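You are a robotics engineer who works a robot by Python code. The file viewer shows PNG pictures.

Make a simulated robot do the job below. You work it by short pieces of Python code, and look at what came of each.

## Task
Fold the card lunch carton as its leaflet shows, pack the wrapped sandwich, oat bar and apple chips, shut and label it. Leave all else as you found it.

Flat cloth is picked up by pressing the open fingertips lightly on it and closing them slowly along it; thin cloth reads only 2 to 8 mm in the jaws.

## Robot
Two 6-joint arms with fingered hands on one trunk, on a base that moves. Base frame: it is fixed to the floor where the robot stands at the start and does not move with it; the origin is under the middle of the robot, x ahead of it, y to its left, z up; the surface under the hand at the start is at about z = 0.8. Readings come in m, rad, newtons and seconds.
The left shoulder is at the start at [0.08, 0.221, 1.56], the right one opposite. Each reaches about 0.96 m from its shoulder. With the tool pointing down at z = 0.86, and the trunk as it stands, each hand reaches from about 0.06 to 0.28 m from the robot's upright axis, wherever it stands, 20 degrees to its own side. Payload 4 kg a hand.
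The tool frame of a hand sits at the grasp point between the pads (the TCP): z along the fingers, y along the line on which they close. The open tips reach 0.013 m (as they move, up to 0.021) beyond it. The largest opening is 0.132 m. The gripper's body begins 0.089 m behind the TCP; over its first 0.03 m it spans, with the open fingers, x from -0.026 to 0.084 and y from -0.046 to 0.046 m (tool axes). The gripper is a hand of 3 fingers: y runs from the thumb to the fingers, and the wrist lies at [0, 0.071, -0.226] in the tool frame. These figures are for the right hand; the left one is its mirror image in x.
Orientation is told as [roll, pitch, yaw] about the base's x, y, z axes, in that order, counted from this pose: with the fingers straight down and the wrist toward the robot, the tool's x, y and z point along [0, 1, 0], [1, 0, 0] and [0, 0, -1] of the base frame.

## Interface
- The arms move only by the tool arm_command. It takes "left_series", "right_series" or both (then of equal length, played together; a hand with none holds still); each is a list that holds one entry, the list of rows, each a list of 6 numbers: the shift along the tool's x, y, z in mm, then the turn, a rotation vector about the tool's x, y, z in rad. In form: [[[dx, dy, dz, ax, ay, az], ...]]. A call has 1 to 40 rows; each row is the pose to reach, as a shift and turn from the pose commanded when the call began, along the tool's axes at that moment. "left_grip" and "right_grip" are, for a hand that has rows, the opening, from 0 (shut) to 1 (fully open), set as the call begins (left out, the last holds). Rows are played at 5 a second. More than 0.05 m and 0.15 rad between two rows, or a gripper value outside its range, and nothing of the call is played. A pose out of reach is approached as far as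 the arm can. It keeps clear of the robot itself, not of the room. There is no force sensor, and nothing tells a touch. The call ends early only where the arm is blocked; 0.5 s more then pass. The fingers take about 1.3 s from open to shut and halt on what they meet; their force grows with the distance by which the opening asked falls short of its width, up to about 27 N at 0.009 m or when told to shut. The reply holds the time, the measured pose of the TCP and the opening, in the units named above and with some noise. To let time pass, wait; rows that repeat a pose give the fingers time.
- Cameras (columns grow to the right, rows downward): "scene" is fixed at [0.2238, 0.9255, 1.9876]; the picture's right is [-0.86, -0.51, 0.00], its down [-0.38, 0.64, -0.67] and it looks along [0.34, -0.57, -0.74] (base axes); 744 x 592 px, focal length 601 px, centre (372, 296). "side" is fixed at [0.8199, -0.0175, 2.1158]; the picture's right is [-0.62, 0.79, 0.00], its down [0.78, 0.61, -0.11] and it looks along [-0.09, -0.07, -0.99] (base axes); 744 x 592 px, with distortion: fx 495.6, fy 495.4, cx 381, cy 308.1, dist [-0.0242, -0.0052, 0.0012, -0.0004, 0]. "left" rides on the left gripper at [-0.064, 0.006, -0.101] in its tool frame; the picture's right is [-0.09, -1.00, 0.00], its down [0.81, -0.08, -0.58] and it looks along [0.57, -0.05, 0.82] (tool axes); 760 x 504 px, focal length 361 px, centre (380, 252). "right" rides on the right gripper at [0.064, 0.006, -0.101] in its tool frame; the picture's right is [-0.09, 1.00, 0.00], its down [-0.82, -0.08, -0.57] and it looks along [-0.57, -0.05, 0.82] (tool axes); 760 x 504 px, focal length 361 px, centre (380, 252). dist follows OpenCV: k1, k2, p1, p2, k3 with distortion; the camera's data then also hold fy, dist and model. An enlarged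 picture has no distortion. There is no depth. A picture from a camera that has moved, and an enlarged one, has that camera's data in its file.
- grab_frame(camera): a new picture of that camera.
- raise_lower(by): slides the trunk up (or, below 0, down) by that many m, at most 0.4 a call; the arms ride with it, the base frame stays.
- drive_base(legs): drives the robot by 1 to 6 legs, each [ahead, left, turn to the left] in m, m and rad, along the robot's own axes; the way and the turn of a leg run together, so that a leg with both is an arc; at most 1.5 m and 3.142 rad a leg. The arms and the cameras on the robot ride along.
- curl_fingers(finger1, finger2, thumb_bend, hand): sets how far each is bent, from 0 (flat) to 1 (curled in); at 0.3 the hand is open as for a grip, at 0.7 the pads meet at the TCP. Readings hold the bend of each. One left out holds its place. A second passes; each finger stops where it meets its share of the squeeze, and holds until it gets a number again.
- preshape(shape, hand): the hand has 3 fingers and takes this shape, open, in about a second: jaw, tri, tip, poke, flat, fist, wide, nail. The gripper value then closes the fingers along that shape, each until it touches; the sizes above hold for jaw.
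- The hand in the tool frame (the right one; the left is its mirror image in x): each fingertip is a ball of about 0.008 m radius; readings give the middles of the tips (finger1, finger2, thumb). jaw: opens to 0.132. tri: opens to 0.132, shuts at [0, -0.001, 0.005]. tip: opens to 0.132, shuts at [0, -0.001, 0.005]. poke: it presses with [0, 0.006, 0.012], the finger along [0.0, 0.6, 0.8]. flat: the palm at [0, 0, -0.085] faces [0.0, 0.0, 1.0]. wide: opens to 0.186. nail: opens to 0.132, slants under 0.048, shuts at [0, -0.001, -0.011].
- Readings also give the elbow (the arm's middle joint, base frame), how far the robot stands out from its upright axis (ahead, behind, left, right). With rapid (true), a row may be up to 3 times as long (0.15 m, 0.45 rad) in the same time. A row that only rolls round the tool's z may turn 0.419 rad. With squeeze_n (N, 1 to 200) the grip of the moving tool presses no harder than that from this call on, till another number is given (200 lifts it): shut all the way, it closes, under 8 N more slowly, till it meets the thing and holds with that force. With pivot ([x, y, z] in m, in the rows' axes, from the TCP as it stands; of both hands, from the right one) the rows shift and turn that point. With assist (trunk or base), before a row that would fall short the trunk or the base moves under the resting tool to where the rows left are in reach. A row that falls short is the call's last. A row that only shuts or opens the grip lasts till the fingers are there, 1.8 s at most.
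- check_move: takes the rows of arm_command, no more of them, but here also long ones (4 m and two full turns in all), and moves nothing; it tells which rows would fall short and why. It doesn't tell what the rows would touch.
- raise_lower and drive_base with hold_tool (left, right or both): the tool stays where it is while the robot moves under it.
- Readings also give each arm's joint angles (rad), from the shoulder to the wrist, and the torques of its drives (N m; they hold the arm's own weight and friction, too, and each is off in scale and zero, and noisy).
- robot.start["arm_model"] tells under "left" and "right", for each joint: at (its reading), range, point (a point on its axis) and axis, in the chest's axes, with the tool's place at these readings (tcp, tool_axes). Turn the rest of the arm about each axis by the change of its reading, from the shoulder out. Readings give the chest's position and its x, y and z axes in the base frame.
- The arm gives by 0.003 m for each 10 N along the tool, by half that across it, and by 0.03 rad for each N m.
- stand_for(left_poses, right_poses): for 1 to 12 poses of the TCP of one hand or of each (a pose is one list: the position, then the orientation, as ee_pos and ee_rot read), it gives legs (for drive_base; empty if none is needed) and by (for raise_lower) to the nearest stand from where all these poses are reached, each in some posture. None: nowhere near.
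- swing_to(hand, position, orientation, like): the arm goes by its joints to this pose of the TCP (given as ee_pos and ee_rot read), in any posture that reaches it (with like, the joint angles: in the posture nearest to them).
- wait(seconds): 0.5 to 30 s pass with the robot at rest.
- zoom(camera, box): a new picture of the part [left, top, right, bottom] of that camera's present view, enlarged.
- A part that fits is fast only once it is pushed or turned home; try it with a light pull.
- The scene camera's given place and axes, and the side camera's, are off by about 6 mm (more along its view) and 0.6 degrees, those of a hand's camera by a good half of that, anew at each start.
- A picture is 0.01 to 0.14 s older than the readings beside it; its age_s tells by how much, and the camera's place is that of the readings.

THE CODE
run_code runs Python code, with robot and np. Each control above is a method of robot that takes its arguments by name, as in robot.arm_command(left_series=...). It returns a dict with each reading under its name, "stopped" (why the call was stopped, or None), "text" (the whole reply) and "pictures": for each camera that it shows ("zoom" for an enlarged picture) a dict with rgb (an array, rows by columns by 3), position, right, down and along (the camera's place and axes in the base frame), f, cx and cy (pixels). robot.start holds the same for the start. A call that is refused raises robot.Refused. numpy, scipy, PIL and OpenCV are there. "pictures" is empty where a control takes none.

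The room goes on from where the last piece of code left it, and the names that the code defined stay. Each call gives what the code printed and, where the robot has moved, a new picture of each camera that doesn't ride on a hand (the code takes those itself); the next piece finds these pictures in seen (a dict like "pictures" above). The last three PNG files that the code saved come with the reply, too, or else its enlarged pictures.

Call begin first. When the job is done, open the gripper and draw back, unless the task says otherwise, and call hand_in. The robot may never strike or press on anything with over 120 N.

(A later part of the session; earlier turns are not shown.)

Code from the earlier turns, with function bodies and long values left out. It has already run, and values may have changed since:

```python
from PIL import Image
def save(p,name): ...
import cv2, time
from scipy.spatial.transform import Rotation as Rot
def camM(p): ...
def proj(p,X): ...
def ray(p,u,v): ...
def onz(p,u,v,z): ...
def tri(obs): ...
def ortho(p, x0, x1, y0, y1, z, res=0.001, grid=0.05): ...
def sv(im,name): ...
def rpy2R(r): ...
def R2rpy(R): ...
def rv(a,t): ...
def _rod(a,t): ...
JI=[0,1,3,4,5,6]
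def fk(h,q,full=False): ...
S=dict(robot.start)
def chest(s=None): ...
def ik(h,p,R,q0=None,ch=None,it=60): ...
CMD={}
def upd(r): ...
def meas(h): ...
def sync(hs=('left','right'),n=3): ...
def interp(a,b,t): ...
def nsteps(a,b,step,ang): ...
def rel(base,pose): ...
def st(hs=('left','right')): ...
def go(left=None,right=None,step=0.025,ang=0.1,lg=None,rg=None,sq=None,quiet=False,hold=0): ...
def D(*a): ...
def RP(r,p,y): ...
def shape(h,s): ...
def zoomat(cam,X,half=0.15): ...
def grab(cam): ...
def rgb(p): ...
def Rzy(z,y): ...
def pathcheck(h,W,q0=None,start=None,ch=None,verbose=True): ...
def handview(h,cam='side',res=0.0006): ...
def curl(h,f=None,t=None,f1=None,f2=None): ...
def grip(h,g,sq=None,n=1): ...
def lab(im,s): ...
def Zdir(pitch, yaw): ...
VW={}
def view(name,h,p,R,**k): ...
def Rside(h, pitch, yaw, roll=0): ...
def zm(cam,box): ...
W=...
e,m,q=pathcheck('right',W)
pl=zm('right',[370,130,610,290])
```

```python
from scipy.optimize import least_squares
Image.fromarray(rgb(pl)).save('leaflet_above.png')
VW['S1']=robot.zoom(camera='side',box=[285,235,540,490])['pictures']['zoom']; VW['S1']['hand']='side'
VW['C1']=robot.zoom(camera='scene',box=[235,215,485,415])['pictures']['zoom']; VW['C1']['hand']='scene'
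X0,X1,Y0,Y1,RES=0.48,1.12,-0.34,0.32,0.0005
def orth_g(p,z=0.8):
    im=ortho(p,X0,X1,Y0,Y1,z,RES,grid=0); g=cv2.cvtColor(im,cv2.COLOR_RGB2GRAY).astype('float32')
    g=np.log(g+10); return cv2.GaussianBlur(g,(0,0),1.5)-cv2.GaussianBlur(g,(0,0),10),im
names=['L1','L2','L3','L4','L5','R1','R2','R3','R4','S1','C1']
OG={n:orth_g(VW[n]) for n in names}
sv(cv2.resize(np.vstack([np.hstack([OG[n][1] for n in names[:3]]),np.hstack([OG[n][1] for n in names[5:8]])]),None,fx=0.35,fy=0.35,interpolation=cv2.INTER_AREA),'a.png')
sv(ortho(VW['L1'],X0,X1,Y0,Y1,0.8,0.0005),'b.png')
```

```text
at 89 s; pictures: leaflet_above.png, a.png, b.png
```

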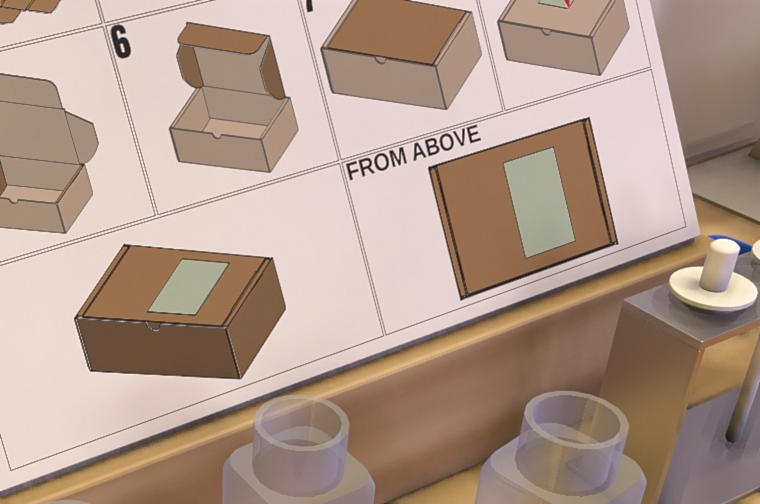

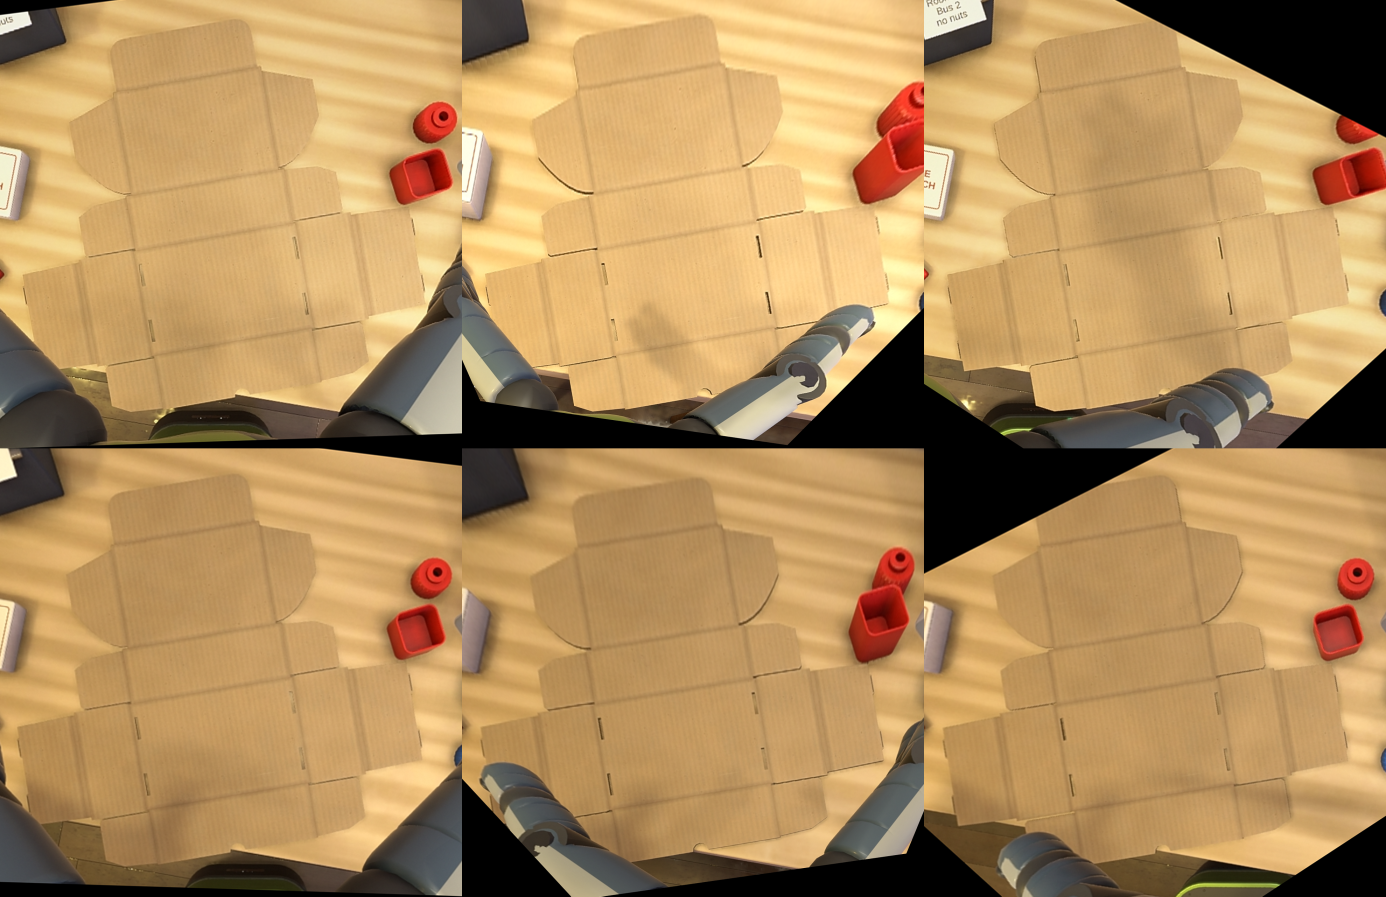

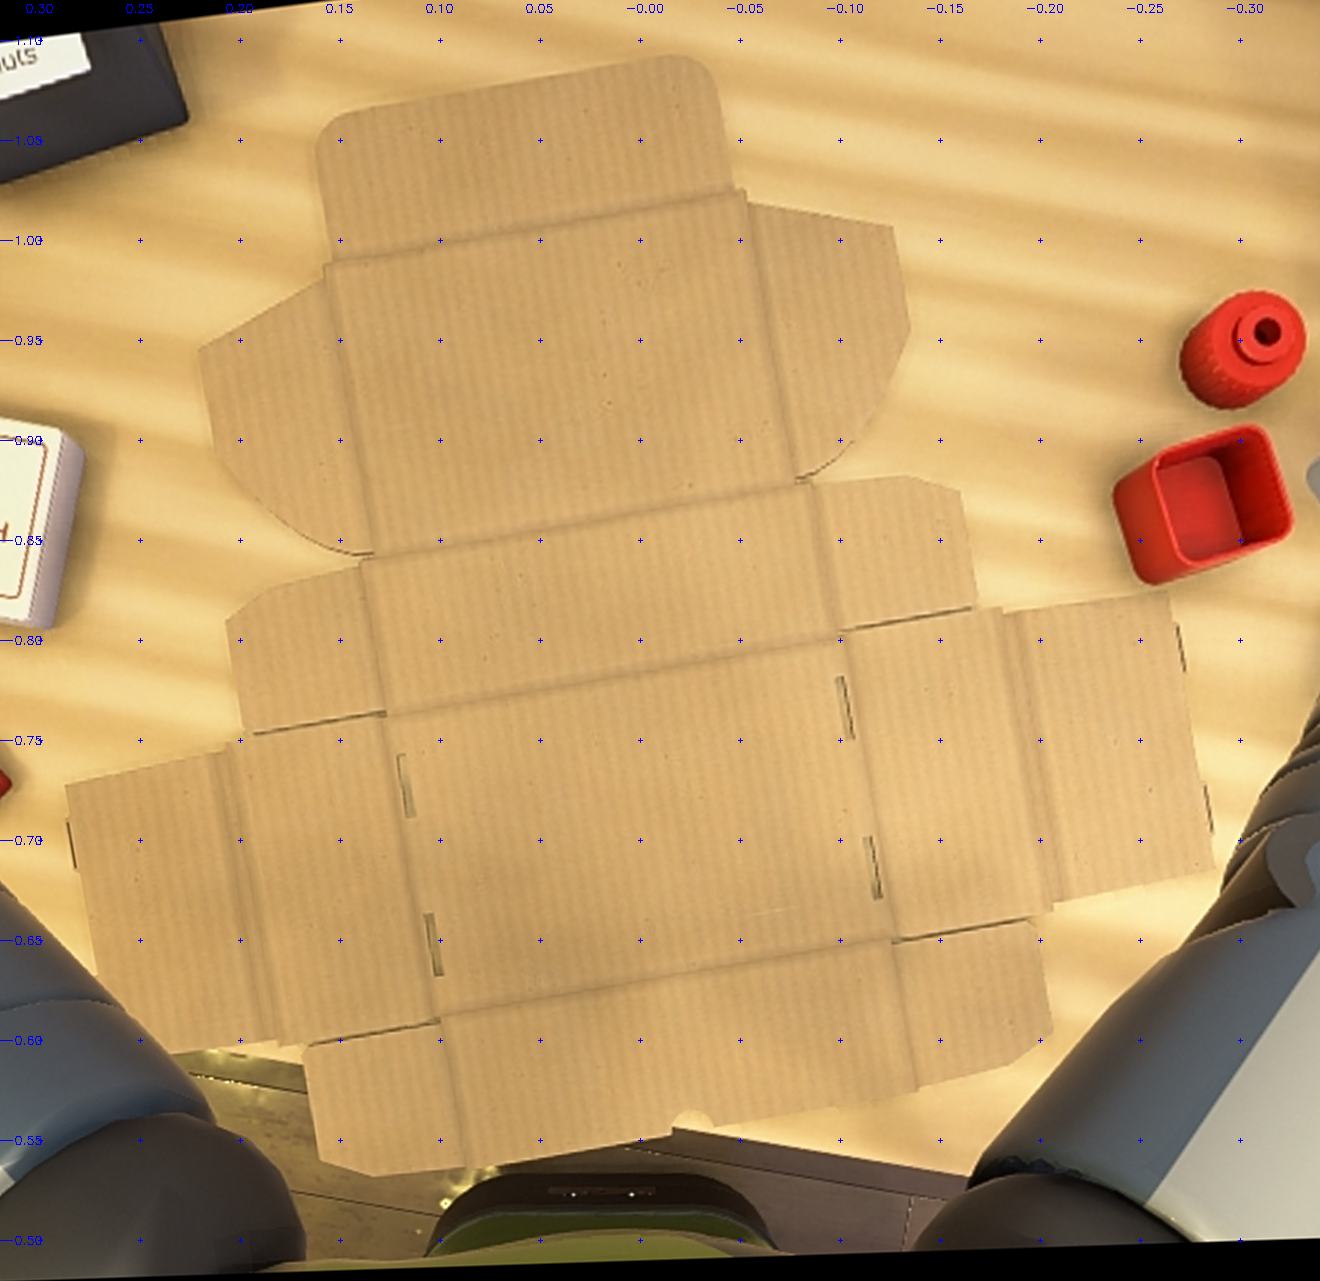

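```python
F=[(325,265),(745,190),(198,349),(892,226),(910,330),(362,560),(810,482),(227,618),(961,491),(385,716),(843,632),(440,1018),(893,940),(66,786),(1168,592),(1214,868),(1003,610),(1052,908),(230,745),(280,1045),(319,1160),(1052,1032),(917,1090),(468,1168),(406,785),(433,945),(845,707),(872,868),(330,125),(700,65),(254,735),(975,605),(303,1050),(1035,920)]
def pix2w(c,r,z=0.8): return np.array([X1-r*RES,Y1-c*RES,z])
obs=[]
hw=32; sw=45
ref=OG['L1'][0]
for i,(c,r) in enumerate(F):
    T=ref[r-hw:r+hw+1,c-hw:c+hw+1]
    for n in names:
        G=np.pad(OG[n][0],100)
        Wn=G[100+r-hw-sw:100+r+hw+sw+1,100+c-hw-sw:100+c+hw+sw+1]
        M=cv2.matchTemplate(Wn,T,cv2.TM_CCOEFF_NORMED); _,mx,_,(x,y)=cv2.minMaxLoc(M)
        if mx>0.62 and 0<x<2*sw and 0<y<2*sw:
            dx=0.5*(M[y,x-1]-M[y,x+1])/(M[y,x-1]-2*mx+M[y,x+1]); dy=0.5*(M[y-1,x]-M[y+1,x])/(M[y-1,x]-2*mx+M[y+1,x])
            uv=proj(VW[n],pix2w(c+x+dx-sw,r+y+dy-sw))[0]
            obs.append((i,n,uv))
print(len(obs),{n:sum(o[1]==n for o in obs) for n in names})
cams=['left','right','side','scene']
# corrections in the camera's own nominal (unzoomed) frame: for fixed cameras in base axes, for hand cameras in tool axes
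def applycorr(p,x,cam,tool=None):
    q=dict(p); c,R=camM(p)
    if cam in('left','right'):
        Rt=(tool or p['tool'])[1]; dt=Rt@x[:3]; dR=Rot.from_rotvec(Rt@x[3:6]).as_matrix()
    else: dt=x[:3]; dR=Rot.from_rotvec(x[3:6]).as_matrix()
    q['position']=c+dt; q['right'],q['down'],q['along']=[dR@a for a in R]
    return q
def resid(v):
    P=v[24:].reshape(-1,3); out=[]
    Q={n:applycorr(VW[n],v[6*cams.index(VW[n]['hand']):][:6],VW[n]['hand']) for n in names}
    for n in names:
        oo=[o for o in obs if o[1]==n]
        if not oo: continue
        Pn=P[[o[0] for o in oo]]; dist=np.linalg.norm(Pn-Q[n]['position'],axis=1)
        out.append(((proj(Q[n],Pn)-np.array([o[2] for o in oo]))*(dist/Q[n]['f'])[:,None]/0.0006).ravel())
    for k in range(4):
        s=0.6 if k<2 else 1.0
        out.append(v[6*k:6*k+3]/(0.006*s)); out.append(v[6*k+3:6*k+6]/(0.0105*s))
    out.append((P[:,2]-np.median(P[:,2]))/0.004)
    return np.concatenate(out)
v0=np.r_[np.zeros(24),np.array([pix2w(*f) for f in F]).ravel()]
sol=least_squares(resid,v0,loss='soft_l1',x_scale=0.003,max_nfev=40)
v=sol.x; print('rms',np.median(np.abs(resid(v))))
CORR={c:v[6*k:6*k+6] for k,c in enumerate(cams)}
for c in cams: print(c,np.round(CORR[c][:3]*1000,1),np.round(np.degrees(CORR[c][3:]),2))
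P=v[24:].reshape(-1,3)
for i,f in enumerate(F): print(i,f,np.round(P[i],4),sum(o[0]==i for o in obs))
```

```text
298 {'L1': 34, 'L2': 26, 'L3': 24, 'L4': 21, 'L5': 32, 'R1': 31, 'R2': 30, 'R3': 27, 'R4': 26, 'S1': 25, 'C1': 22}
rms 0.6092827878882145
left [-4.   1.9 -4. ] [0.3  0.43 0.03]
right [5.6 2.8 1.3] [-0.05 -0.05 -0.32]
side [ 4.8  5.4 -7.5] [ 0.12 -0.07  0.02]
scene [7.1 5.9 1.2] [-0.6   0.35  0.31]
0 (325, 265) [0.9848 0.1574 0.8011] 10
1 (745, 190) [ 1.021  -0.0537  0.8018] 11
2 (198, 349) [0.9428 0.2208 0.8019] 11
3 (892, 226) [ 1.0021 -0.1271  0.8028] 10
4 (910, 330) [ 0.9504 -0.1362  0.8019] 11
5 (362, 560) [0.8372 0.1397 0.8018] 10
6 (810, 482) [ 0.8745 -0.0856  0.8028] 9
7 (227, 618) [0.8082 0.2077 0.8023] 9
8 (961, 491) [ 0.87   -0.1611  0.8023] 10
9 (385, 716) [0.7586 0.1284 0.8032] 11
10 (843, 632) [ 0.7993 -0.1015  0.8033] 10
11 (440, 1018) [0.6071 0.1017 0.8036] 10
12 (893, 940) [ 0.6453 -0.126   0.8032] 10
13 (66, 786) [0.7245 0.2885 0.803 ] 9
14 (1168, 592) [ 0.8195 -0.2662  0.8007] 9
15 (1214, 868) [ 0.6836 -0.2835  0.8382] 2
16 (1003, 610) [ 0.8104 -0.1819  0.8026] 10
17 (1052, 908) [ 0.6608 -0.2066  0.8021] 7
18 (230, 745) [0.7446 0.2064 0.8025] 10
19 (280, 1045) [0.5937 0.1825 0.8031] 8
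20 (319, 1160) [0.5353 0.1627 0.8034] 6
21 (1052, 1032) [ 0.595  -0.2221  0.7895] 4
22 (917, 1090) [ 0.5688 -0.1383  0.8028] 8
23 (468, 1168) [0.5314 0.0876 0.8026] 1
24 (406, 785) [0.7234 0.1177 0.8032] 9
25 (433, 945) [0.6439 0.1045 0.8048] 11
26 (845, 707) [ 0.7625 -0.1026  0.8022] 9
27 (872, 868) [ 0.6812 -0.1152  0.8036] 10
28 (330, 125) [1.0547 0.1542 0.8012] 9
29 (700, 65) [ 1.0836 -0.0315  0.8016] 10
30 (254, 735) [0.7496 0.1944 0.8024] 10
31 (975, 605) [ 0.813  -0.1678  0.803 ] 9
32 (303, 1050) [0.5915 0.1706 0.8039] 7
33 (1035, 920) [ 0.6551 -0.198   0.8025] 8
at 89 s; pictures: none, as the robot has not moved
```

```python
def fix(p,cam):
    q=applycorr(p,CORR[cam],cam,tool=meas(cam) if cam in('left','right') else None); return q
def grab(cam): return fix(robot.grab_frame(camera=cam)['pictures'][cam],cam)
def zm(cam,box): return fix(robot.zoom(camera=cam,box=[int(b) for b in box])['pictures']['zoom'],cam)
_zoomat=zoomat
def zoomat(cam,X,half=0.15):
    p=robot.start['pictures'][cam] if cam in('scene','side') else grab(cam)
    u,v=proj(p,X)[0]; d=(np.array(X)-p['position'])@p['along']; w=half*p['f']/d
    H,Wd=np.asarray(p['rgb']).shape[:2]; w=min(w,Wd/2); hh=w*H/Wd
    u=np.clip(u,w,Wd-w); v=np.clip(v,hh,H-hh)
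    return zm(cam,[max(0,u-w),max(0,v-hh),min(Wd,u+w),min(H,v+hh)])
VC={n:applycorr(p,CORR[p['hand']],p['hand']) for n,p in VW.items()}
def Rz(a): return Rot.from_euler('z',np.radians(a)).as_matrix()
B=dict(o=np.array([0.7026,0.0007,0.8]),yaw=9.8)
def b2w(x): return B['o']+np.array(x,float)@Rz(B['yaw']).T
def w2b(x): return (np.array(x,float)-B['o'])@Rz(B['yaw'])
def orthoB(p,u0,u1,v0,v1,z=0.0025,res=0.0005,grid=0.02):
    q=dict(p); R=Rz(B['yaw']); q['position']=w2b(p['position'])
    for k in('right','down','along'): q[k]=R.T@p[k]
    return ortho(q,u0,u1,v0,v1,z,res,grid)
sv(orthoB(VC['L1'],-0.18,0.40,-0.31,0.31),'a.png')
zs=zm('side',[150,100,620,590]); sv(ortho(zs,0.35,1.25,-0.7,0.55,0.8,0.001),'b.png')
print(np.round(w2b(P)*1000,1))
```

```text
[[ 304.8  106.4    1.1]
 [ 304.5 -107.8    1.8]
 [ 274.2  176.     1.9]
 [ 273.4 -176.9    2.8]
 [ 220.9 -177.1    1.9]
 [ 156.3  114.     1.8]
 [ 154.7 -114.3    2.8]
 [ 139.3  186.     2.3]
 [ 137.4 -187.9    2.3]
 [  76.9  116.4    3.2]
 [  77.9 -117.2    3.3]
 [ -76.9  115.8    3.6]
 [ -78.  -115.1    3.2]
 [  70.6  279.8    3. ]
 [  69.7 -282.9    0.7]
 [ -67.1 -276.8   38.2]
 [  75.2 -198.3    2.6]
 [ -76.5 -197.1    2.1]
 [  76.4  195.5    2.5]
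 [ -76.4  197.7    3.1]
 [-137.3  188.2    3.4]
 [-144.  -201.2  -10.5]
 [-155.5 -114.2    2.8]
 [-153.9  114.8    2.6]
 [  40.4  111.7    3.2]
 [ -40.2  112.3    4.8]
 [  41.4 -112.     2.2]
 [ -40.9 -110.6    3.6]
 [ 373.1   91.3    1.2]
 [ 370.   -96.5    1.6]
 [  79.2  182.9    2.4]
 [  80.1 -184.8    3. ]
 [ -80.6  186.4    3.9]
 [ -80.7 -187.7    2.5]]
at 89 s; pictures: a.png, b.png
```

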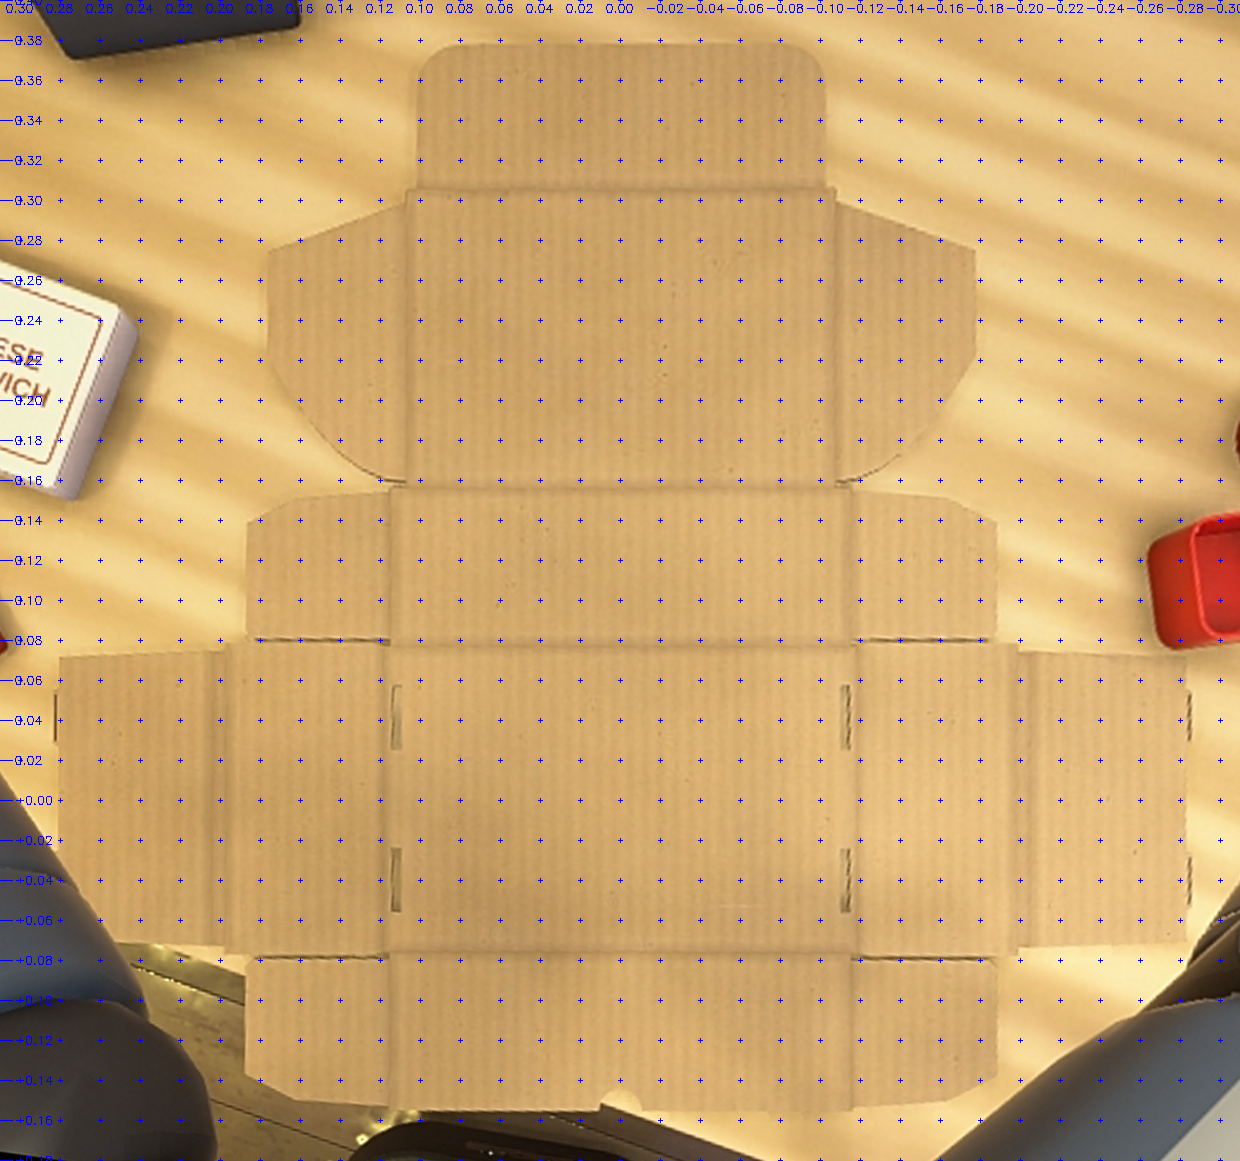

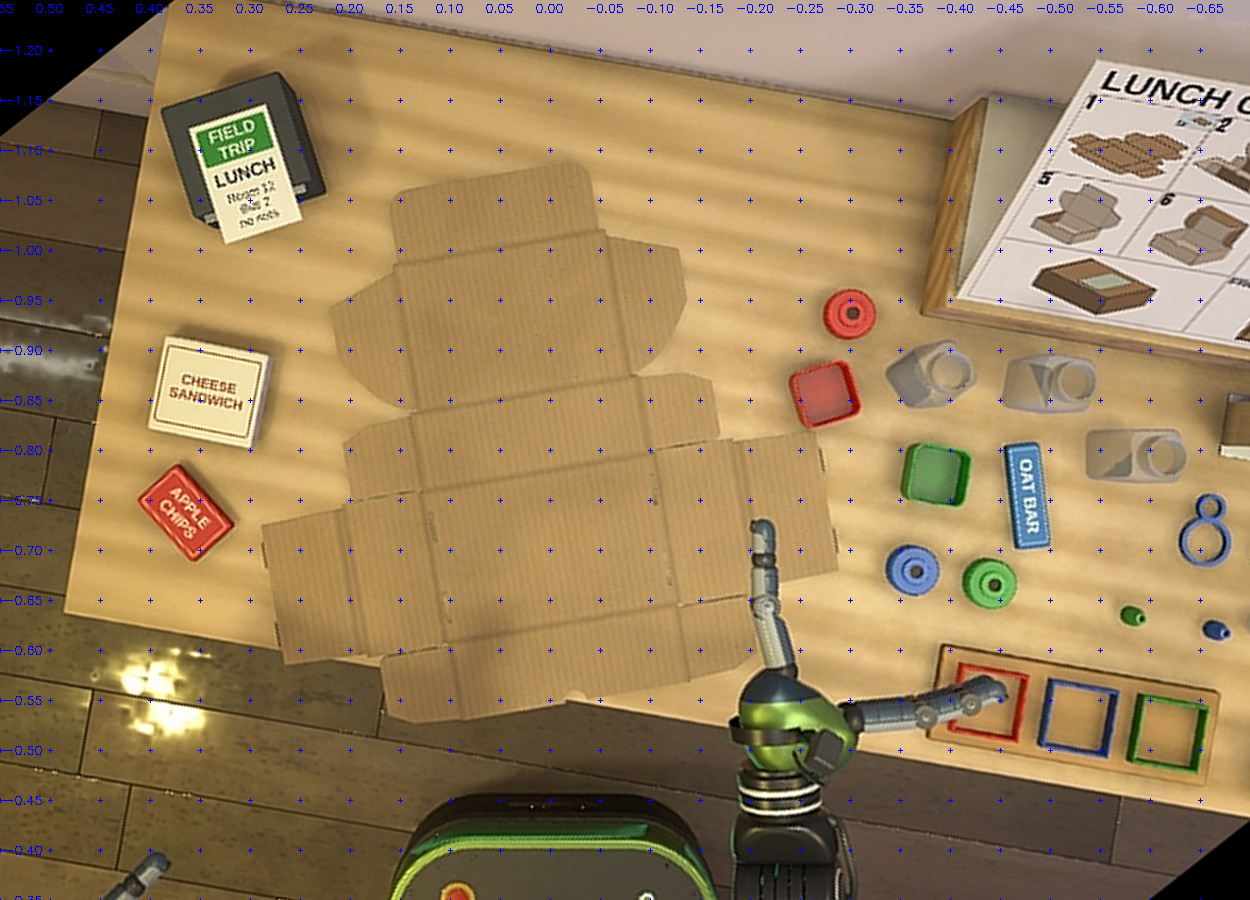

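```python
src='''
# ---------- carton model (blank frame: u back, v left, mm; mid-plane of the card)
TH=2.4
def mir(P): return [(u,-v) for u,v in P]
PAN={} # name: (parent, hinge point, axis, polygon)
PAN['base']=(None,None,None,[(-77,-118),(77,-118),(77,118),(-77,118)])
PAN['F']=('base',(-77,0),(0,1),[(-77,-115.5),(-155,-115.5),(-155,115.5),(-77,115.5)])
PAN['K']=('base',(77,0),(0,-1),[(77,-115.5),(156,-115.5),(156,115.5),(77,115.5)])
PAN['lid']=('K',(156,0),(0,-1),[(156,-107),(305.5,-107),(305.5,107),(156,107)])
PAN['tuck']=('lid',(305.5,0),(0,-1),[(305.5,-102),(358,-102),(372,-96),(378,-82),(378,82),(372,96),(358,102),(305.5,102)])
for s,n in((1,'L'),(-1,'R')):
    f=(lambda P:P) if s>0 else mir
    PAN['eF'+n]=('F',(0,115.5*s),(s,0),f([(-80,115.5),(-80,183),(-84,187.5),(-138,187.5),(-150,163),(-153,115.5)]))
    PAN['eK'+n]=('K',(0,115.5*s),(s,0),f([(80,115.5),(80,183),(84,187.5),(139,187.5),(151,163),(154,115.5)]))
    PAN['w'+n]=('lid',(0,107*s),(s,0),f([(159,107),(164,127),(179,147),(198,164),(221,177),(274.5,177),(299,107)]))
    PAN['S'+n]=('base',(0,118*s),(s,0),f([(-77,118),(-77,198),(77,198),(77,118)]))
    PAN['p'+n]=('S'+n,(0,198*s),(s,0),f([(-74,198),(-74,204.5),(74,204.5),(74,198)]))
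    PAN['i'+n]=('p'+n,(0,204.5*s),(s,0),f([(-74,204.5),(-71,282),(71,282),(74,204.5)]))
def panT(A,b=None):
    b=b or B
    T={}
    R=Rz(b['yaw'])@(Rot.from_euler('xy',np.radians(b.get('tilt',(0,0)))).as_matrix())
    T['base']=(R,b['o']+np.array([0,0,TH/2000]))
    for n,(par,hp,ax,poly) in PAN.items():
        if par is None: continue
        Rp,tp=T[par]; Ri=_rod(np.array([ax[0],ax[1],0.]),np.radians(A.get(n,0))); h=np.array([hp[0],hp[1],0])/1000
        T[n]=(Rp@Ri,tp+Rp@(h-Ri@h))
    return T
def ppt(n,u,v,w=0,A=None,b=None):
    R,t=panT(ANG if A is None else A,b)[n]; return R@np.array([u,v,w])/1000+t
def polys(A,b=None):
    T=panT(A,b); return {n:np.array([[u,v,0] for u,v in PAN[n][3]])/1000@T[n][0].T+T[n][1] for n in PAN}
def pandist(X,A,b=None,skip=()):
    T=panT(A,b); out={}
    for n in PAN:
        if n in skip: continue
        L=(X-T[n][1])@T[n][0]; Pn=np.array(PAN[n][3],float)/1000; Q=np.roll(Pn,-1,0); E=Q-Pn
        d=L[:,None,:2]-Pn[None]; t=np.clip((d*E).sum(2)/(E*E).sum(1),0,1); dd=np.linalg.norm(d-t[...,None]*E,axis=2).min(1)
        cr=E[None,:,0]*d[...,1]-E[None,:,1]*d[...,0]; ins=(cr>=0).all(1)|(cr<=0).all(1)
        out[n]=np.hypot(np.where(ins,0,dd),L[:,2])-TH/2000
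    return out
# ---------- hand model
from functools import lru_cache
@lru_cache(None)
def _fing(y,z):
    b=np.array([0.031,-0.097]); L=[0.051,0.034,0.026]
    def pts(x):
        a=np.cumsum([x[0],-x[1],-0.72*x[1]]); P=[b]
        for l,t in zip(L,a): P.append(P[-1]+l*np.array([np.sin(t),np.cos(t)]))
        return np.array(P)
    s=least_squares(lambda x:pts(x)[-1]-[y,z],[0.5,0.6],bounds=([-2,0],[2,2.5])); P=pts(s.x); P[-1]=[y,z]; return P
@lru_cache(None)
def _thumb(y,z):
    b=np.array([-0.026,-0.095]); l1,l2=0.052,0.059; d=np.array([y,z])-b; r=min(np.linalg.norm(d),l1+l2-1e-6)
    a=np.arctan2(d[0],d[1])-np.arccos((l1*l1+r*r-l2*l2)/(2*l1*r))
    return np.array([b,b+l1*np.array([np.sin(a),np.cos(a)]),[y,z]])
def jawtips(g,h='right'):
    y=0.0085+0.066*g if g>0.03 else 0.002
    return [[0.012,y,0.005],[-0.012,y,0.005],[0,-y,0.004]]
WIDE=[[0.012,0.1015,-0.012],[-0.012,0.1015,-0.012],[0,-0.102,-0.014]]
_hs={}
def handsph(h,tips):
    key=(h,)+tuple(np.round(np.array(tips).ravel(),3))
    if key in _hs: return _hs[key]
    sx=1 if h=='right' else -1; C=[];r=[];l=[]
    def seg(a,b,r0,r1,n,name):
        for t in np.linspace(0,1,n): C.append(np.array(a)*(1-t)+np.array(b)*t); r.append(r0*(1-t)+r1*t); l.append(name)
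    for k in(0,1):
        P=_fing(round(tips[k][1],3),round(tips[k][2],3)); x=tips[k][0]
        for i,(r0,r1) in enumerate([(.0105,.0105),(.010,.009),(.009,.008)]): seg([x,*P[i]],[x,*P[i+1]],r0,r1,[7,5,5][i],'f%d_%d'%(k+1,i))
    P=_thumb(round(tips[2][1],3),round(tips[2][2],3))
    seg([0,*P[0]],[0,*P[1]],.012,.011,7,'t_0'); m=(P[1]+P[2])/2; seg([0,*P[1]],[0,*m],.0105,.009,4,'t_1'); seg([0,*m],[0,*P[2]],.009,.0085,5,'t_2')
    seg([0,-0.017,-0.117],[0,0.019,-0.117],.029,.029,4,'palm'); seg([0,0,-0.135],[0,0.05,-0.2],.031,.033,4,'neck')
    seg([0,-0.028,-0.145],[0,-0.028,-0.145],.012,.012,1,'palm')
    seg([0.03*sx,0.0,-0.14],[0.066*sx,0.006,-0.11],.010,.018,4,'cam'); seg([0.075*sx,0.006,-0.125],[0.075*sx,0.006,-0.125],.014,.014,1,'cam')
    seg([0,0.071,-0.226],[0,0.071,-0.226],.058,.058,1,'wrist')
    _hs[key]=(np.array(C),np.array(r),np.array(l)); return _hs[key]
def bodysph(h,pose,tips=None,q=None,ch=None):
    C,r,l=handsph(h,tips if tips is not None else S[h+'_fingertips']); X=C@pose[1].T+pose[0]
    if q is not None:
        c,Cc=ch or chest(); _,_,P,_=fk(h,q,True); P=P@Cc.T+c
        t=np.linspace(0,1,9)[:,None]
        X=np.vstack([X,P[2]*(1-t)+P[4]*t,P[1]*(1-t)+P[2]*t]); r=np.r_[r,[.07,.06,.055,.05,.045,.04,.04,.045,.05],[.065]*9]; l=np.r_[l,['fore']*9,['upper']*9]
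    return X,r,l
# things: name -> (x,y,yaw,hx,hy,ztop)
OBJ={'redcup':(0.856,-0.272,14,.03,.03,.845),'redcap':(0.934,-0.297,0,.025,.025,.84),'greencup':(0.775,-0.381,-5,.031,.031,.845),
'bluecap':(0.68,-0.359,0,.025,.025,.84),'greencap':(0.668,-0.435,0,.025,.025,.84),'bot1':(0.872,-0.362,20,.03,.03,.95),'bot2':(0.865,-0.48,0,.03,.03,.95),
'bot3':(0.795,-0.562,0,.03,.03,.95),'tray':(0.535,-0.525,-10,.05,.145,.83),'stand':(1.03,-0.6,-10,.13,.22,1.15),'disp':(1.09,0.295,18,.065,.065,.92),
'sand':(0.858,0.335,-10,.05,.055,.835),'chips':(0.738,0.36,45,.042,.03,.825),'oat':(0.755,-0.472,6,.053,.018,.82)}
TAB=(np.array([0.638,0.485,0.8]),Rz(-9.7))
def boxd(L,lo,hi):
    d=np.maximum(np.array(lo)-L,L-np.array(hi)); return np.linalg.norm(np.maximum(d,0),axis=1)+np.minimum(d.max(1),0)
def envdist(X):
    out={'table':boxd((X-TAB[0])@TAB[1],[0,-3,-0.03],[0.63,0,0]),'wall':0.64-((X-TAB[0])@TAB[1])[:,0]}
    for n,(x,y,a,hx,hy,zt) in OBJ.items(): out[n]=boxd((X-[x,y,0])@Rz(a),[-hx,-hy,0.8],[hx,hy,zt])
    return out
def clear(h,pose,tips=None,q=None,A=None,other=None,ch=None,b=None):
    X,r,l=bodysph(h,pose,tips,q,ch); d=envdist(X); d.update(pandist(X,ANG if A is None else A,b)); out={}
    if other is not None:
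        Y,ro,lo=other; d['other']=(np.linalg.norm(X[:,None]-Y[None],axis=2)-ro[None]).min(1)
    for n,v in d.items():
        v=v-r; i=v.argmin(); out[n]=(float(v[i]),str(l[i]))
    return out
def fmt(c,lim=0.012): return ' '.join('%s:%.0f(%s)'%(n,d*1000,l) for n,(d,l) in sorted(c.items(),key=lambda a:a[1][0]) if d<lim)
def otherb(h):
    o='left' if h=='right' else 'right'; return bodysph(o,meas(o),None,S[o+'_joint angles'])
def overlay(p,A=None,b=None,hands=(),only=None,col=(0,255,255)):
    im=rgb(p).copy()
    for n,Pn in polys(ANG if A is None else A,b).items():
        if only and n not in only: continue
        if ((Pn-p['position'])@p['along']).min()<0.01: continue
        cv2.polylines(im,[np.round(proj(p,Pn)*16).astype('int32')],True,col,1,cv2.LINE_AA,4)
    for X,r,l in hands:
        z=(X-p['position'])@p['along']
        for uv,rr,zz in zip(proj(p,X),r,z):
            if zz>0.01: cv2.circle(im,(int(uv[0]),int(uv[1])),int(rr*p['f']/zz),(255,0,255),1,cv2.LINE_AA)
    return im
'''
exec(src); ANG={}
sc=fix(robot.start['pictures']['scene'],'scene')
for uv in [(320,567),(457,412),(216,468),(617,232)]: print(onz(sc,*uv,0))
p=zm('side',[250,150,744,545]); sv(overlay(p,hands=[bodysph(h,meas(h),None,S[h+'_joint angles']) for h in('left','right')]),'a.png')
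p=zm('scene',[200,120,660,490]); sv(overlay(p,hands=[bodysph(h,meas(h),None,S[h+'_joint angles']) for h in('left','right')]),'b.png')
```

```text
[0.68892919 0.45110698 0.        ]
[ 0.56394653 -0.28881855  0.        ]
[1.19399308 0.36479859 0.        ]
[ 3.31544974e-01 -1.64423015e+00  2.22044605e-16]
at 89 s; pictures: a.png, b.png
```

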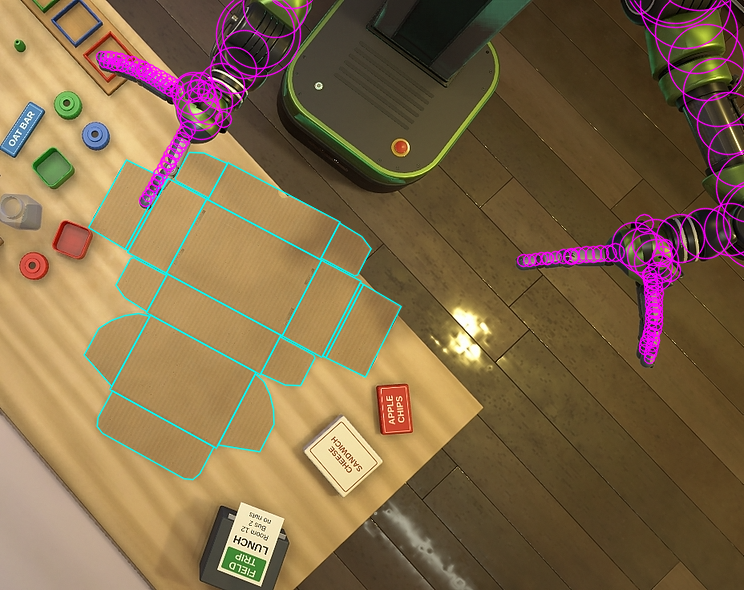

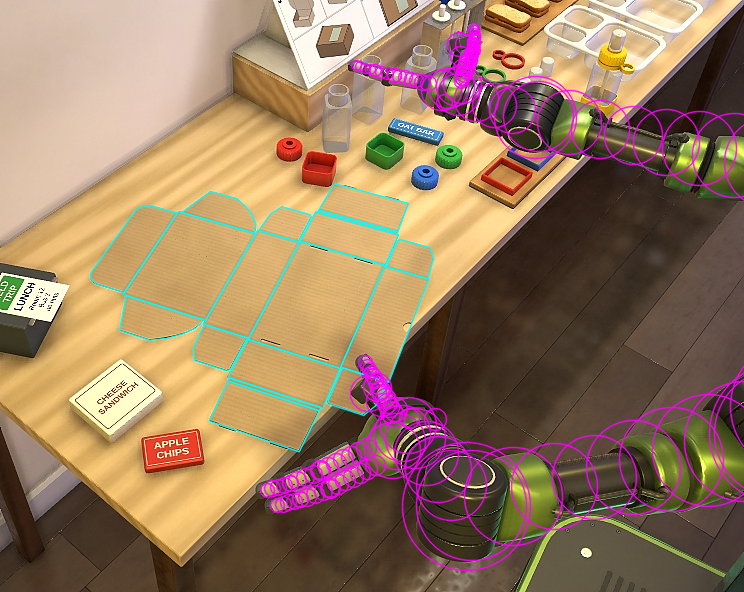

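```python
def RB(h,pitch,yaw,roll=0): return Rside(h,pitch,yaw+B['yaw'],roll)
def bp(u,v,z): return b2w(np.array([u,v,z])/1000)
def at(pt,R,tp=(0,0,0.004)): return (np.array(pt)-R@np.array(tp),R)
SEEDS=[[0,0.3,0,1.5,a,b,c] for a,b,c in[(0.6,-1.0,1.4),(0,-1.5,0),(-0.8,-1.3,-1),(1.4,-0.9,0),(0.3,-1,2.6),(-0.3,-1,-2.6)]]
def bestik(h,pose,ch=None):
    out=[ik(h,pose[0],pose[1],s,ch) for s in SEEDS]; ok=[o for o in out if o[1]<0.001]
    return max(ok,key=lambda o:o[2]) if ok else min(out,key=lambda o:o[1])
tests={'holdR':('right',at(bp(40,-70,10),RB('right',90,0))),
'frontL0':('left',at(bp(-146,100,-24),RB('left',0,0))),
'frontL1':('left',at(bp(-40,60,60),RB('left',20,0))),
'backL':('left',at(bp(120,190,10),RB('left',60,-60))),
'lidL':('left',at(bp(240,180,10),RB('left',60,-60))),
'sideL':('left',at(bp(0,280,10),RB('left',80,0))),
'sideR':('right',at(bp(0,-280,10),RB('right',80,0))),
'rollR':('right',at(bp(0,-115,30),RB('right',85,0))),
'tuck':('right',at(bp(100,0,300),RB('right',30,30))),
'label':('left',(np.array([1.02,0.27,0.92]),RP(0,-90,18)))}
for d,zc in[(0.70,1.4),(0.62,1.45),(0.62,1.35),(0.62,1.25),(0.55,1.45),(0.55,1.35)]:
    c=bp(-d*1000,0,0); c[2]=zc; ch=(c,Rz(9.8))
    print(d,zc,' '.join('%s:%s'%(n,('%.2f'%o[2] if o[1]<0.001 else 'X%.0f'%(o[1]*1000))) for n,(h,p) in tests.items() for o in[bestik(h,p,ch)]))
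```

```text
0.7 1.4 holdR:X40 frontL0:0.43 frontL1:1.17 backL:X124 lidL:X224 sideL:0.57 sideR:0.57 rollR:0.64 tuck:0.62 label:X147
0.62 1.45 holdR:0.33 frontL0:0.69 frontL1:1.01 backL:X88 lidL:X184 sideL:0.52 sideR:0.52 rollR:0.61 tuck:0.62 label:X110
0.62 1.35 holdR:0.50 frontL0:0.79 frontL1:0.79 backL:X37 lidL:X126 sideL:0.28 sideR:0.28 rollR:0.38 tuck:0.49 label:X55
0.62 1.25 holdR:0.29 frontL0:0.66 frontL1:0.50 backL:0.07 lidL:X104 sideL:0.08 sideR:0.09 rollR:0.18 tuck:0.38 label:X9
0.55 1.45 holdR:0.64 frontL0:0.82 frontL1:0.84 backL:X30 lidL:X124 sideL:0.42 sideR:0.42 rollR:0.54 tuck:0.60 label:X52
0.55 1.35 holdR:0.40 frontL0:0.65 frontL1:0.65 backL:0.05 lidL:X82 sideL:0.20 sideR:0.20 rollR:0.32 tuck:0.45 label:0.54
at 89 s; pictures: none, as the robot has not moved
```

```python
def plan(h,W,tips=None,A=None,lim=0.012,other=True,start=None,q0=None,verbose=True,every=0.02):
    """dense check of a path; A: dict or list of dicts (one per waypoint, at its end)"""
    if isinstance(W,tuple): W=[W]
    cur=start or CMD[h]; q=np.array(q0 if q0 is not None else S[h+'_joint angles']); ob=(otherb(h) if other is True else other) if other is not None and other is not False else None
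    Aprev=ANG; worst=0
    for i,w in enumerate(W):
        Ai=A[i] if isinstance(A,list) else (A if A is not None else ANG)
        if not isinstance(A,list): Aprev=Ai
        k=nsteps(cur,w,every,0.12); best={}; e_=0;m_=9;dq=0
        for j in range(k):
            t=(j+1)/k; pose=interp(cur,w,t); q1,e,m=ik(h,*pose,q); e_=max(e_,e); m_=min(m_,m); dq=max(dq,np.abs(q1-q).max()); q=q1
            At={n:Aprev.get(n,0)*(1-t)+Ai.get(n,0)*t for n in set(Ai)|set(Aprev)}
            for n,v in clear(h,pose,tips,q,At,ob).items():
                if n not in best or v[0]<best[n][0]: best[n]=v
        if verbose: print('%s%d e%.0f m%.2f dq%.2f'%(h[0],i,e_*1000,m_,dq),np.round(q[JI],1),fmt(best,lim))
        cur=w; Aprev=Ai; worst=max(worst,e_)
    return worst,q
WR=[(np.array([0.62,-0.25,1.2]),Rside('right',35,-20)),(np.array([0.5,-0.28,1.22]),Rside('right',40,0))]
WL=[(np.array([0.5,0.33,1.22]),Rside('left',40,0))]
e1,_=plan('right',WR); e2,_=plan('left',WL)
assert e1<0.002 and e2<0.002
go(left=WL,right=WR)
r=upd(robot.drive_base(legs=[[0.122,-0.112,0.0],[0,0,0.172]])); print(r['stopped'],S['robot x, y, heading'])
r=upd(robot.raise_lower(by=-0.16)); print(r['text'])
sync(); st()
```

```text
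r0 e0 m0.44 dq0.54 [ 0.1 -0.   2.1  0.5 -1.1  1.5] 
r1 e0 m0.19 dq0.09 [ 0.5 -0.1  2.4  1.  -1.7  1.2] 
l0 e0 m0.20 dq0.09 [ 0.6 -0.1  2.3  1.1 -1.8  1.1] 
left p [0.4968 0.3268 1.2235] rpy [-49.9  -0.1  90.2] err mm [-3.2 -3.2  3.5] deg [0.1 0.1 0.2] w 0.1858 wide q [ 0.63 -0.07  2.33  1.09 -1.81  1.15]
right p [ 0.4979 -0.2812  1.2192] rpy [ 49.5   0.1 -89.6] err mm [-2.1 -1.2 -0.8] deg [0.1 0.5 0.4] w 0.1835 wide q [ 0.5  -0.13  2.38  1.03 -1.72  1.2 ]
None [0.1194, -0.1079, 0.163]
t: 98.8
left_ee_pos: [0.5555, 0.2934, 1.0653]
left_ee_rot: [-0.87, -0.003, 1.732]
left_grip_width: 0.1858
left_shape: wide
left_bend: [0.02, 0.02, 0.13]
left_fingertips: [[-0.0119, 0.1028, -0.0132], [0.0122, 0.1018, -0.0134], [-0.0006, -0.1028, -0.0139]]
left_joint angles: [0.632, -0.073, 0.0, 2.323, 1.1, -1.812, 1.141]
left_joint torques: [-0.64, 3.97, 0.02, 5.51, 0.86, 0.77, -0.03]
left_elbow: [0.1707, 0.1292, 1.0212]
right_ee_pos: [0.6562, -0.3063, 1.0618]
right_ee_rot: [0.863, 0.002, -1.398]
right_grip_width: 0.1835
right_shape: wide
right_bend: [0.02, 0.02, 0.24]
right_fingertips: [[0.0116, 0.1016, -0.0129], [-0.0122, 0.1017, -0.0127], [-0.0001, -0.1016, -0.0131]]
right_joint angles: [0.497, -0.134, 0.0, 2.377, 1.026, -1.723, 1.192]
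right_joint torques: [-0.23, 5.73, 0.57, 5.88, 0.39, 0.65, -0.2]
right_elbow: [0.2241, -0.31, 1.0239]
trunk travel left (down, up): [-0.652, 0.188]
robot x, y, heading: [0.1195, -0.108, 0.163]
stands out: [0.51, 0.29, 0.463, 0.417]
chest position: [0.1216, -0.1108, 1.401]
chest axes: [[0.9863, 0.1647, -0.0011], [-0.1647, 0.9863, -0.0001], [0.0011, 0.0003, 1.0]]
left p [0.5558 0.2935 1.0648] rpy [-49.8  -0.2  99.2] err mm [ 0.  0. -0.] deg [-0.  0.  0.] w 0.1858 wide q [ 0.63 -0.07  2.32  1.1  -1.81  1.14]
right p [ 0.6565 -0.3062  1.0613] rpy [ 49.4   0.1 -80.1] err mm [ 0.  0. -0.] deg [-0. -0.  0.] w 0.1835 wide q [ 0.5  -0.13  2.38  1.03 -1.72  1.19]
at 100 s; pictures: scene, side
```

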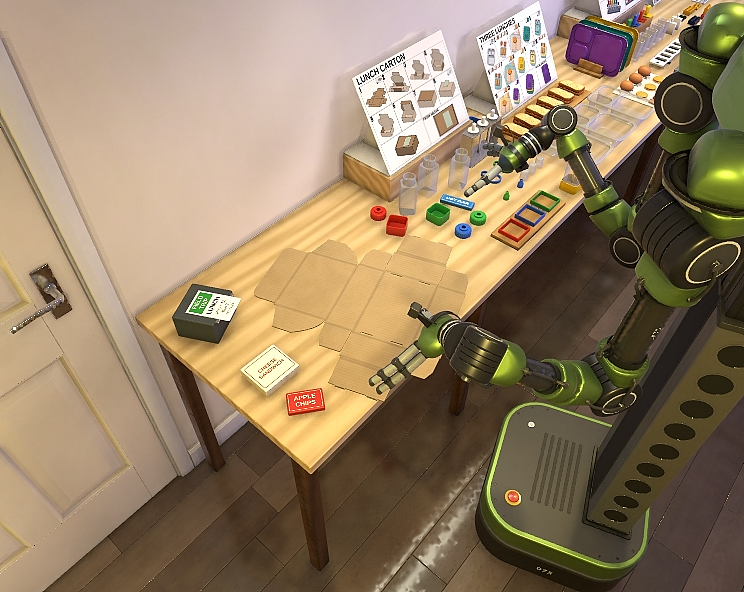

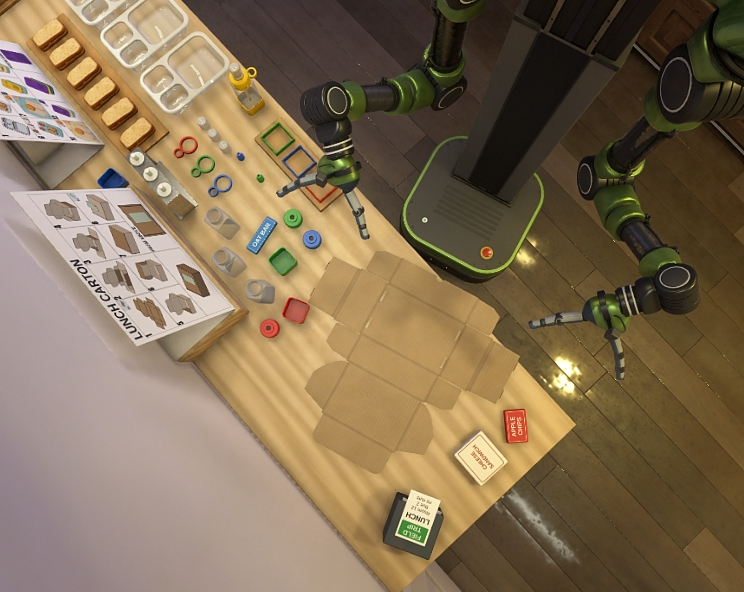

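```python
shape('right','jaw'); shape('left','jaw')
def tipsw(h):
    p,R=meas(h); return np.array(S[h+'_fingertips'])@R.T+p
def fine(h,pose,n=1,tol=0.0008):
    """in free air: bring the measured pose onto 'pose' and take it as the commanded one"""
    for i in range(n):
        upd(robot.wait(seconds=0.5)); CMD[h]=meas(h)
        if np.linalg.norm(CMD[h][0]-pose[0])<tol and Rot.from_matrix(CMD[h][1]@pose[1].T).magnitude()<0.004: break
        go(**{h:pose},quiet=True)
    st([h])
Rh=RB('right',90,0)
W=[at(bp(20,-60,150),RB('right',70,0)),at(bp(45,-35,40),Rh)]
e,_=plan('right',W); assert e<0.002
go(right=W); fine('right',at(bp(45,-35,20),Rh),2)
def nudge(h,d,**k): return go(**{h:(CMD[h][0]+np.array(d)/1000,CMD[h][1])},**k)
def log(h):
    print('cmd z %.1f meas %.1f'%(CMD[h][0][2]*1000-800,meas(h)[0][2]*1000-800),'tips',np.round(w2b(tipsw(h))*1000,1).tolist(),'tq',np.array(S[h+'_joint torques'])[JI])
log('right')
nudge('right',[0,0,-5],quiet=True); log('right')
for i in range(5):
    nudge('right',[0,0,-1.5],quiet=True); log('right')
save(grab('right'),'a.png')
```

```text
right jaw [[0.0124, 0.0754, 0.005], [-0.0131, 0.0757, 0.0047], [-0.0011, -0.0757, 0.0038]] [0.29, 0.29, 0.3] 0.1319
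left jaw [[-0.0119, 0.0753, 0.0046], [0.0113, 0.0751, 0.0038], [0.0005, -0.0766, 0.0043]] [0.29, 0.29, 0.27] 0.1314
r0 e0 m0.21 dq0.08 [-0.2  0.3  1.7  0.6 -1.5  1.8] 
r1 e0 m0.49 dq0.16 [-0.2  0.6  1.   0.7 -1.4  1.7] 
right p [ 0.7536 -0.025   0.842 ] rpy [  0.1  -0.2 -80.3] err mm [ 0.7  1.1 -2. ] deg [-0.2 -0.1 -0.1] w 0.1313 jaw q [-0.23  0.55  1.04  0.68 -1.44  1.75]
right p [ 0.7533 -0.026   0.8238] rpy [  0.1  -0.2 -79.8] err mm [ 0.4  0.1 -0.2] deg [-0.1 -0.1  0.4] w 0.1313 jaw q [-0.23  0.56  0.97  0.69 -1.4   1.71]
cmd z 24.0 meas 23.8 tips [[57.9, -109.5, 18.7], [33.6, -109.0, 19.1], [45.2, 40.6, 19.6]] tq [-5.500e-01  2.021e+01  6.020e+00  2.800e-01 -9.000e-02  1.000e-02]
cmd z 19.0 meas 18.6 tips [[56.7, -110.0, 13.7], [32.4, -109.5, 14.0], [44.0, 40.1, 14.2]] tq [-0.61 20.49  6.39  0.34  0.14  0.04]
cmd z 17.5 meas 18.0 tips [[57.5, -108.9, 12.9], [33.2, -108.5, 13.3], [44.8, 41.2, 13.8]] tq [ 1.90e-01  2.12e+01  6.34e+00  4.80e-01  3.00e-02 -2.00e-02]
cmd z 16.0 meas 16.7 tips [[57.0, -108.6, 11.6], [32.7, -108.2, 12.0], [44.2, 41.5, 12.5]] tq [-0.55 19.83  6.77  0.39  0.1  -0.04]
cmd z 14.5 meas 15.6 tips [[58.3, -108.9, 10.5], [34.0, -108.5, 10.9], [45.6, 41.2, 11.4]] tq [ 0.42 20.61  6.64  0.37  0.25 -0.11]
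cmd z 13.0 meas 14.4 tips [[59.1, -108.7, 9.3], [34.8, -108.2, 9.7], [46.0, 42.1, 9.4]] tq [-0.17 18.96  5.24  0.34  0.21 -0.1 ]
cmd z 11.5 meas 14.5 tips [[59.1, -108.8, 9.4], [34.8, -108.3, 9.7], [46.4, 40.9, 9.3]] tq [-0.12 17.53  6.01  0.21  0.2  -0.19]
at 111 s; pictures: scene, side, a.png
```

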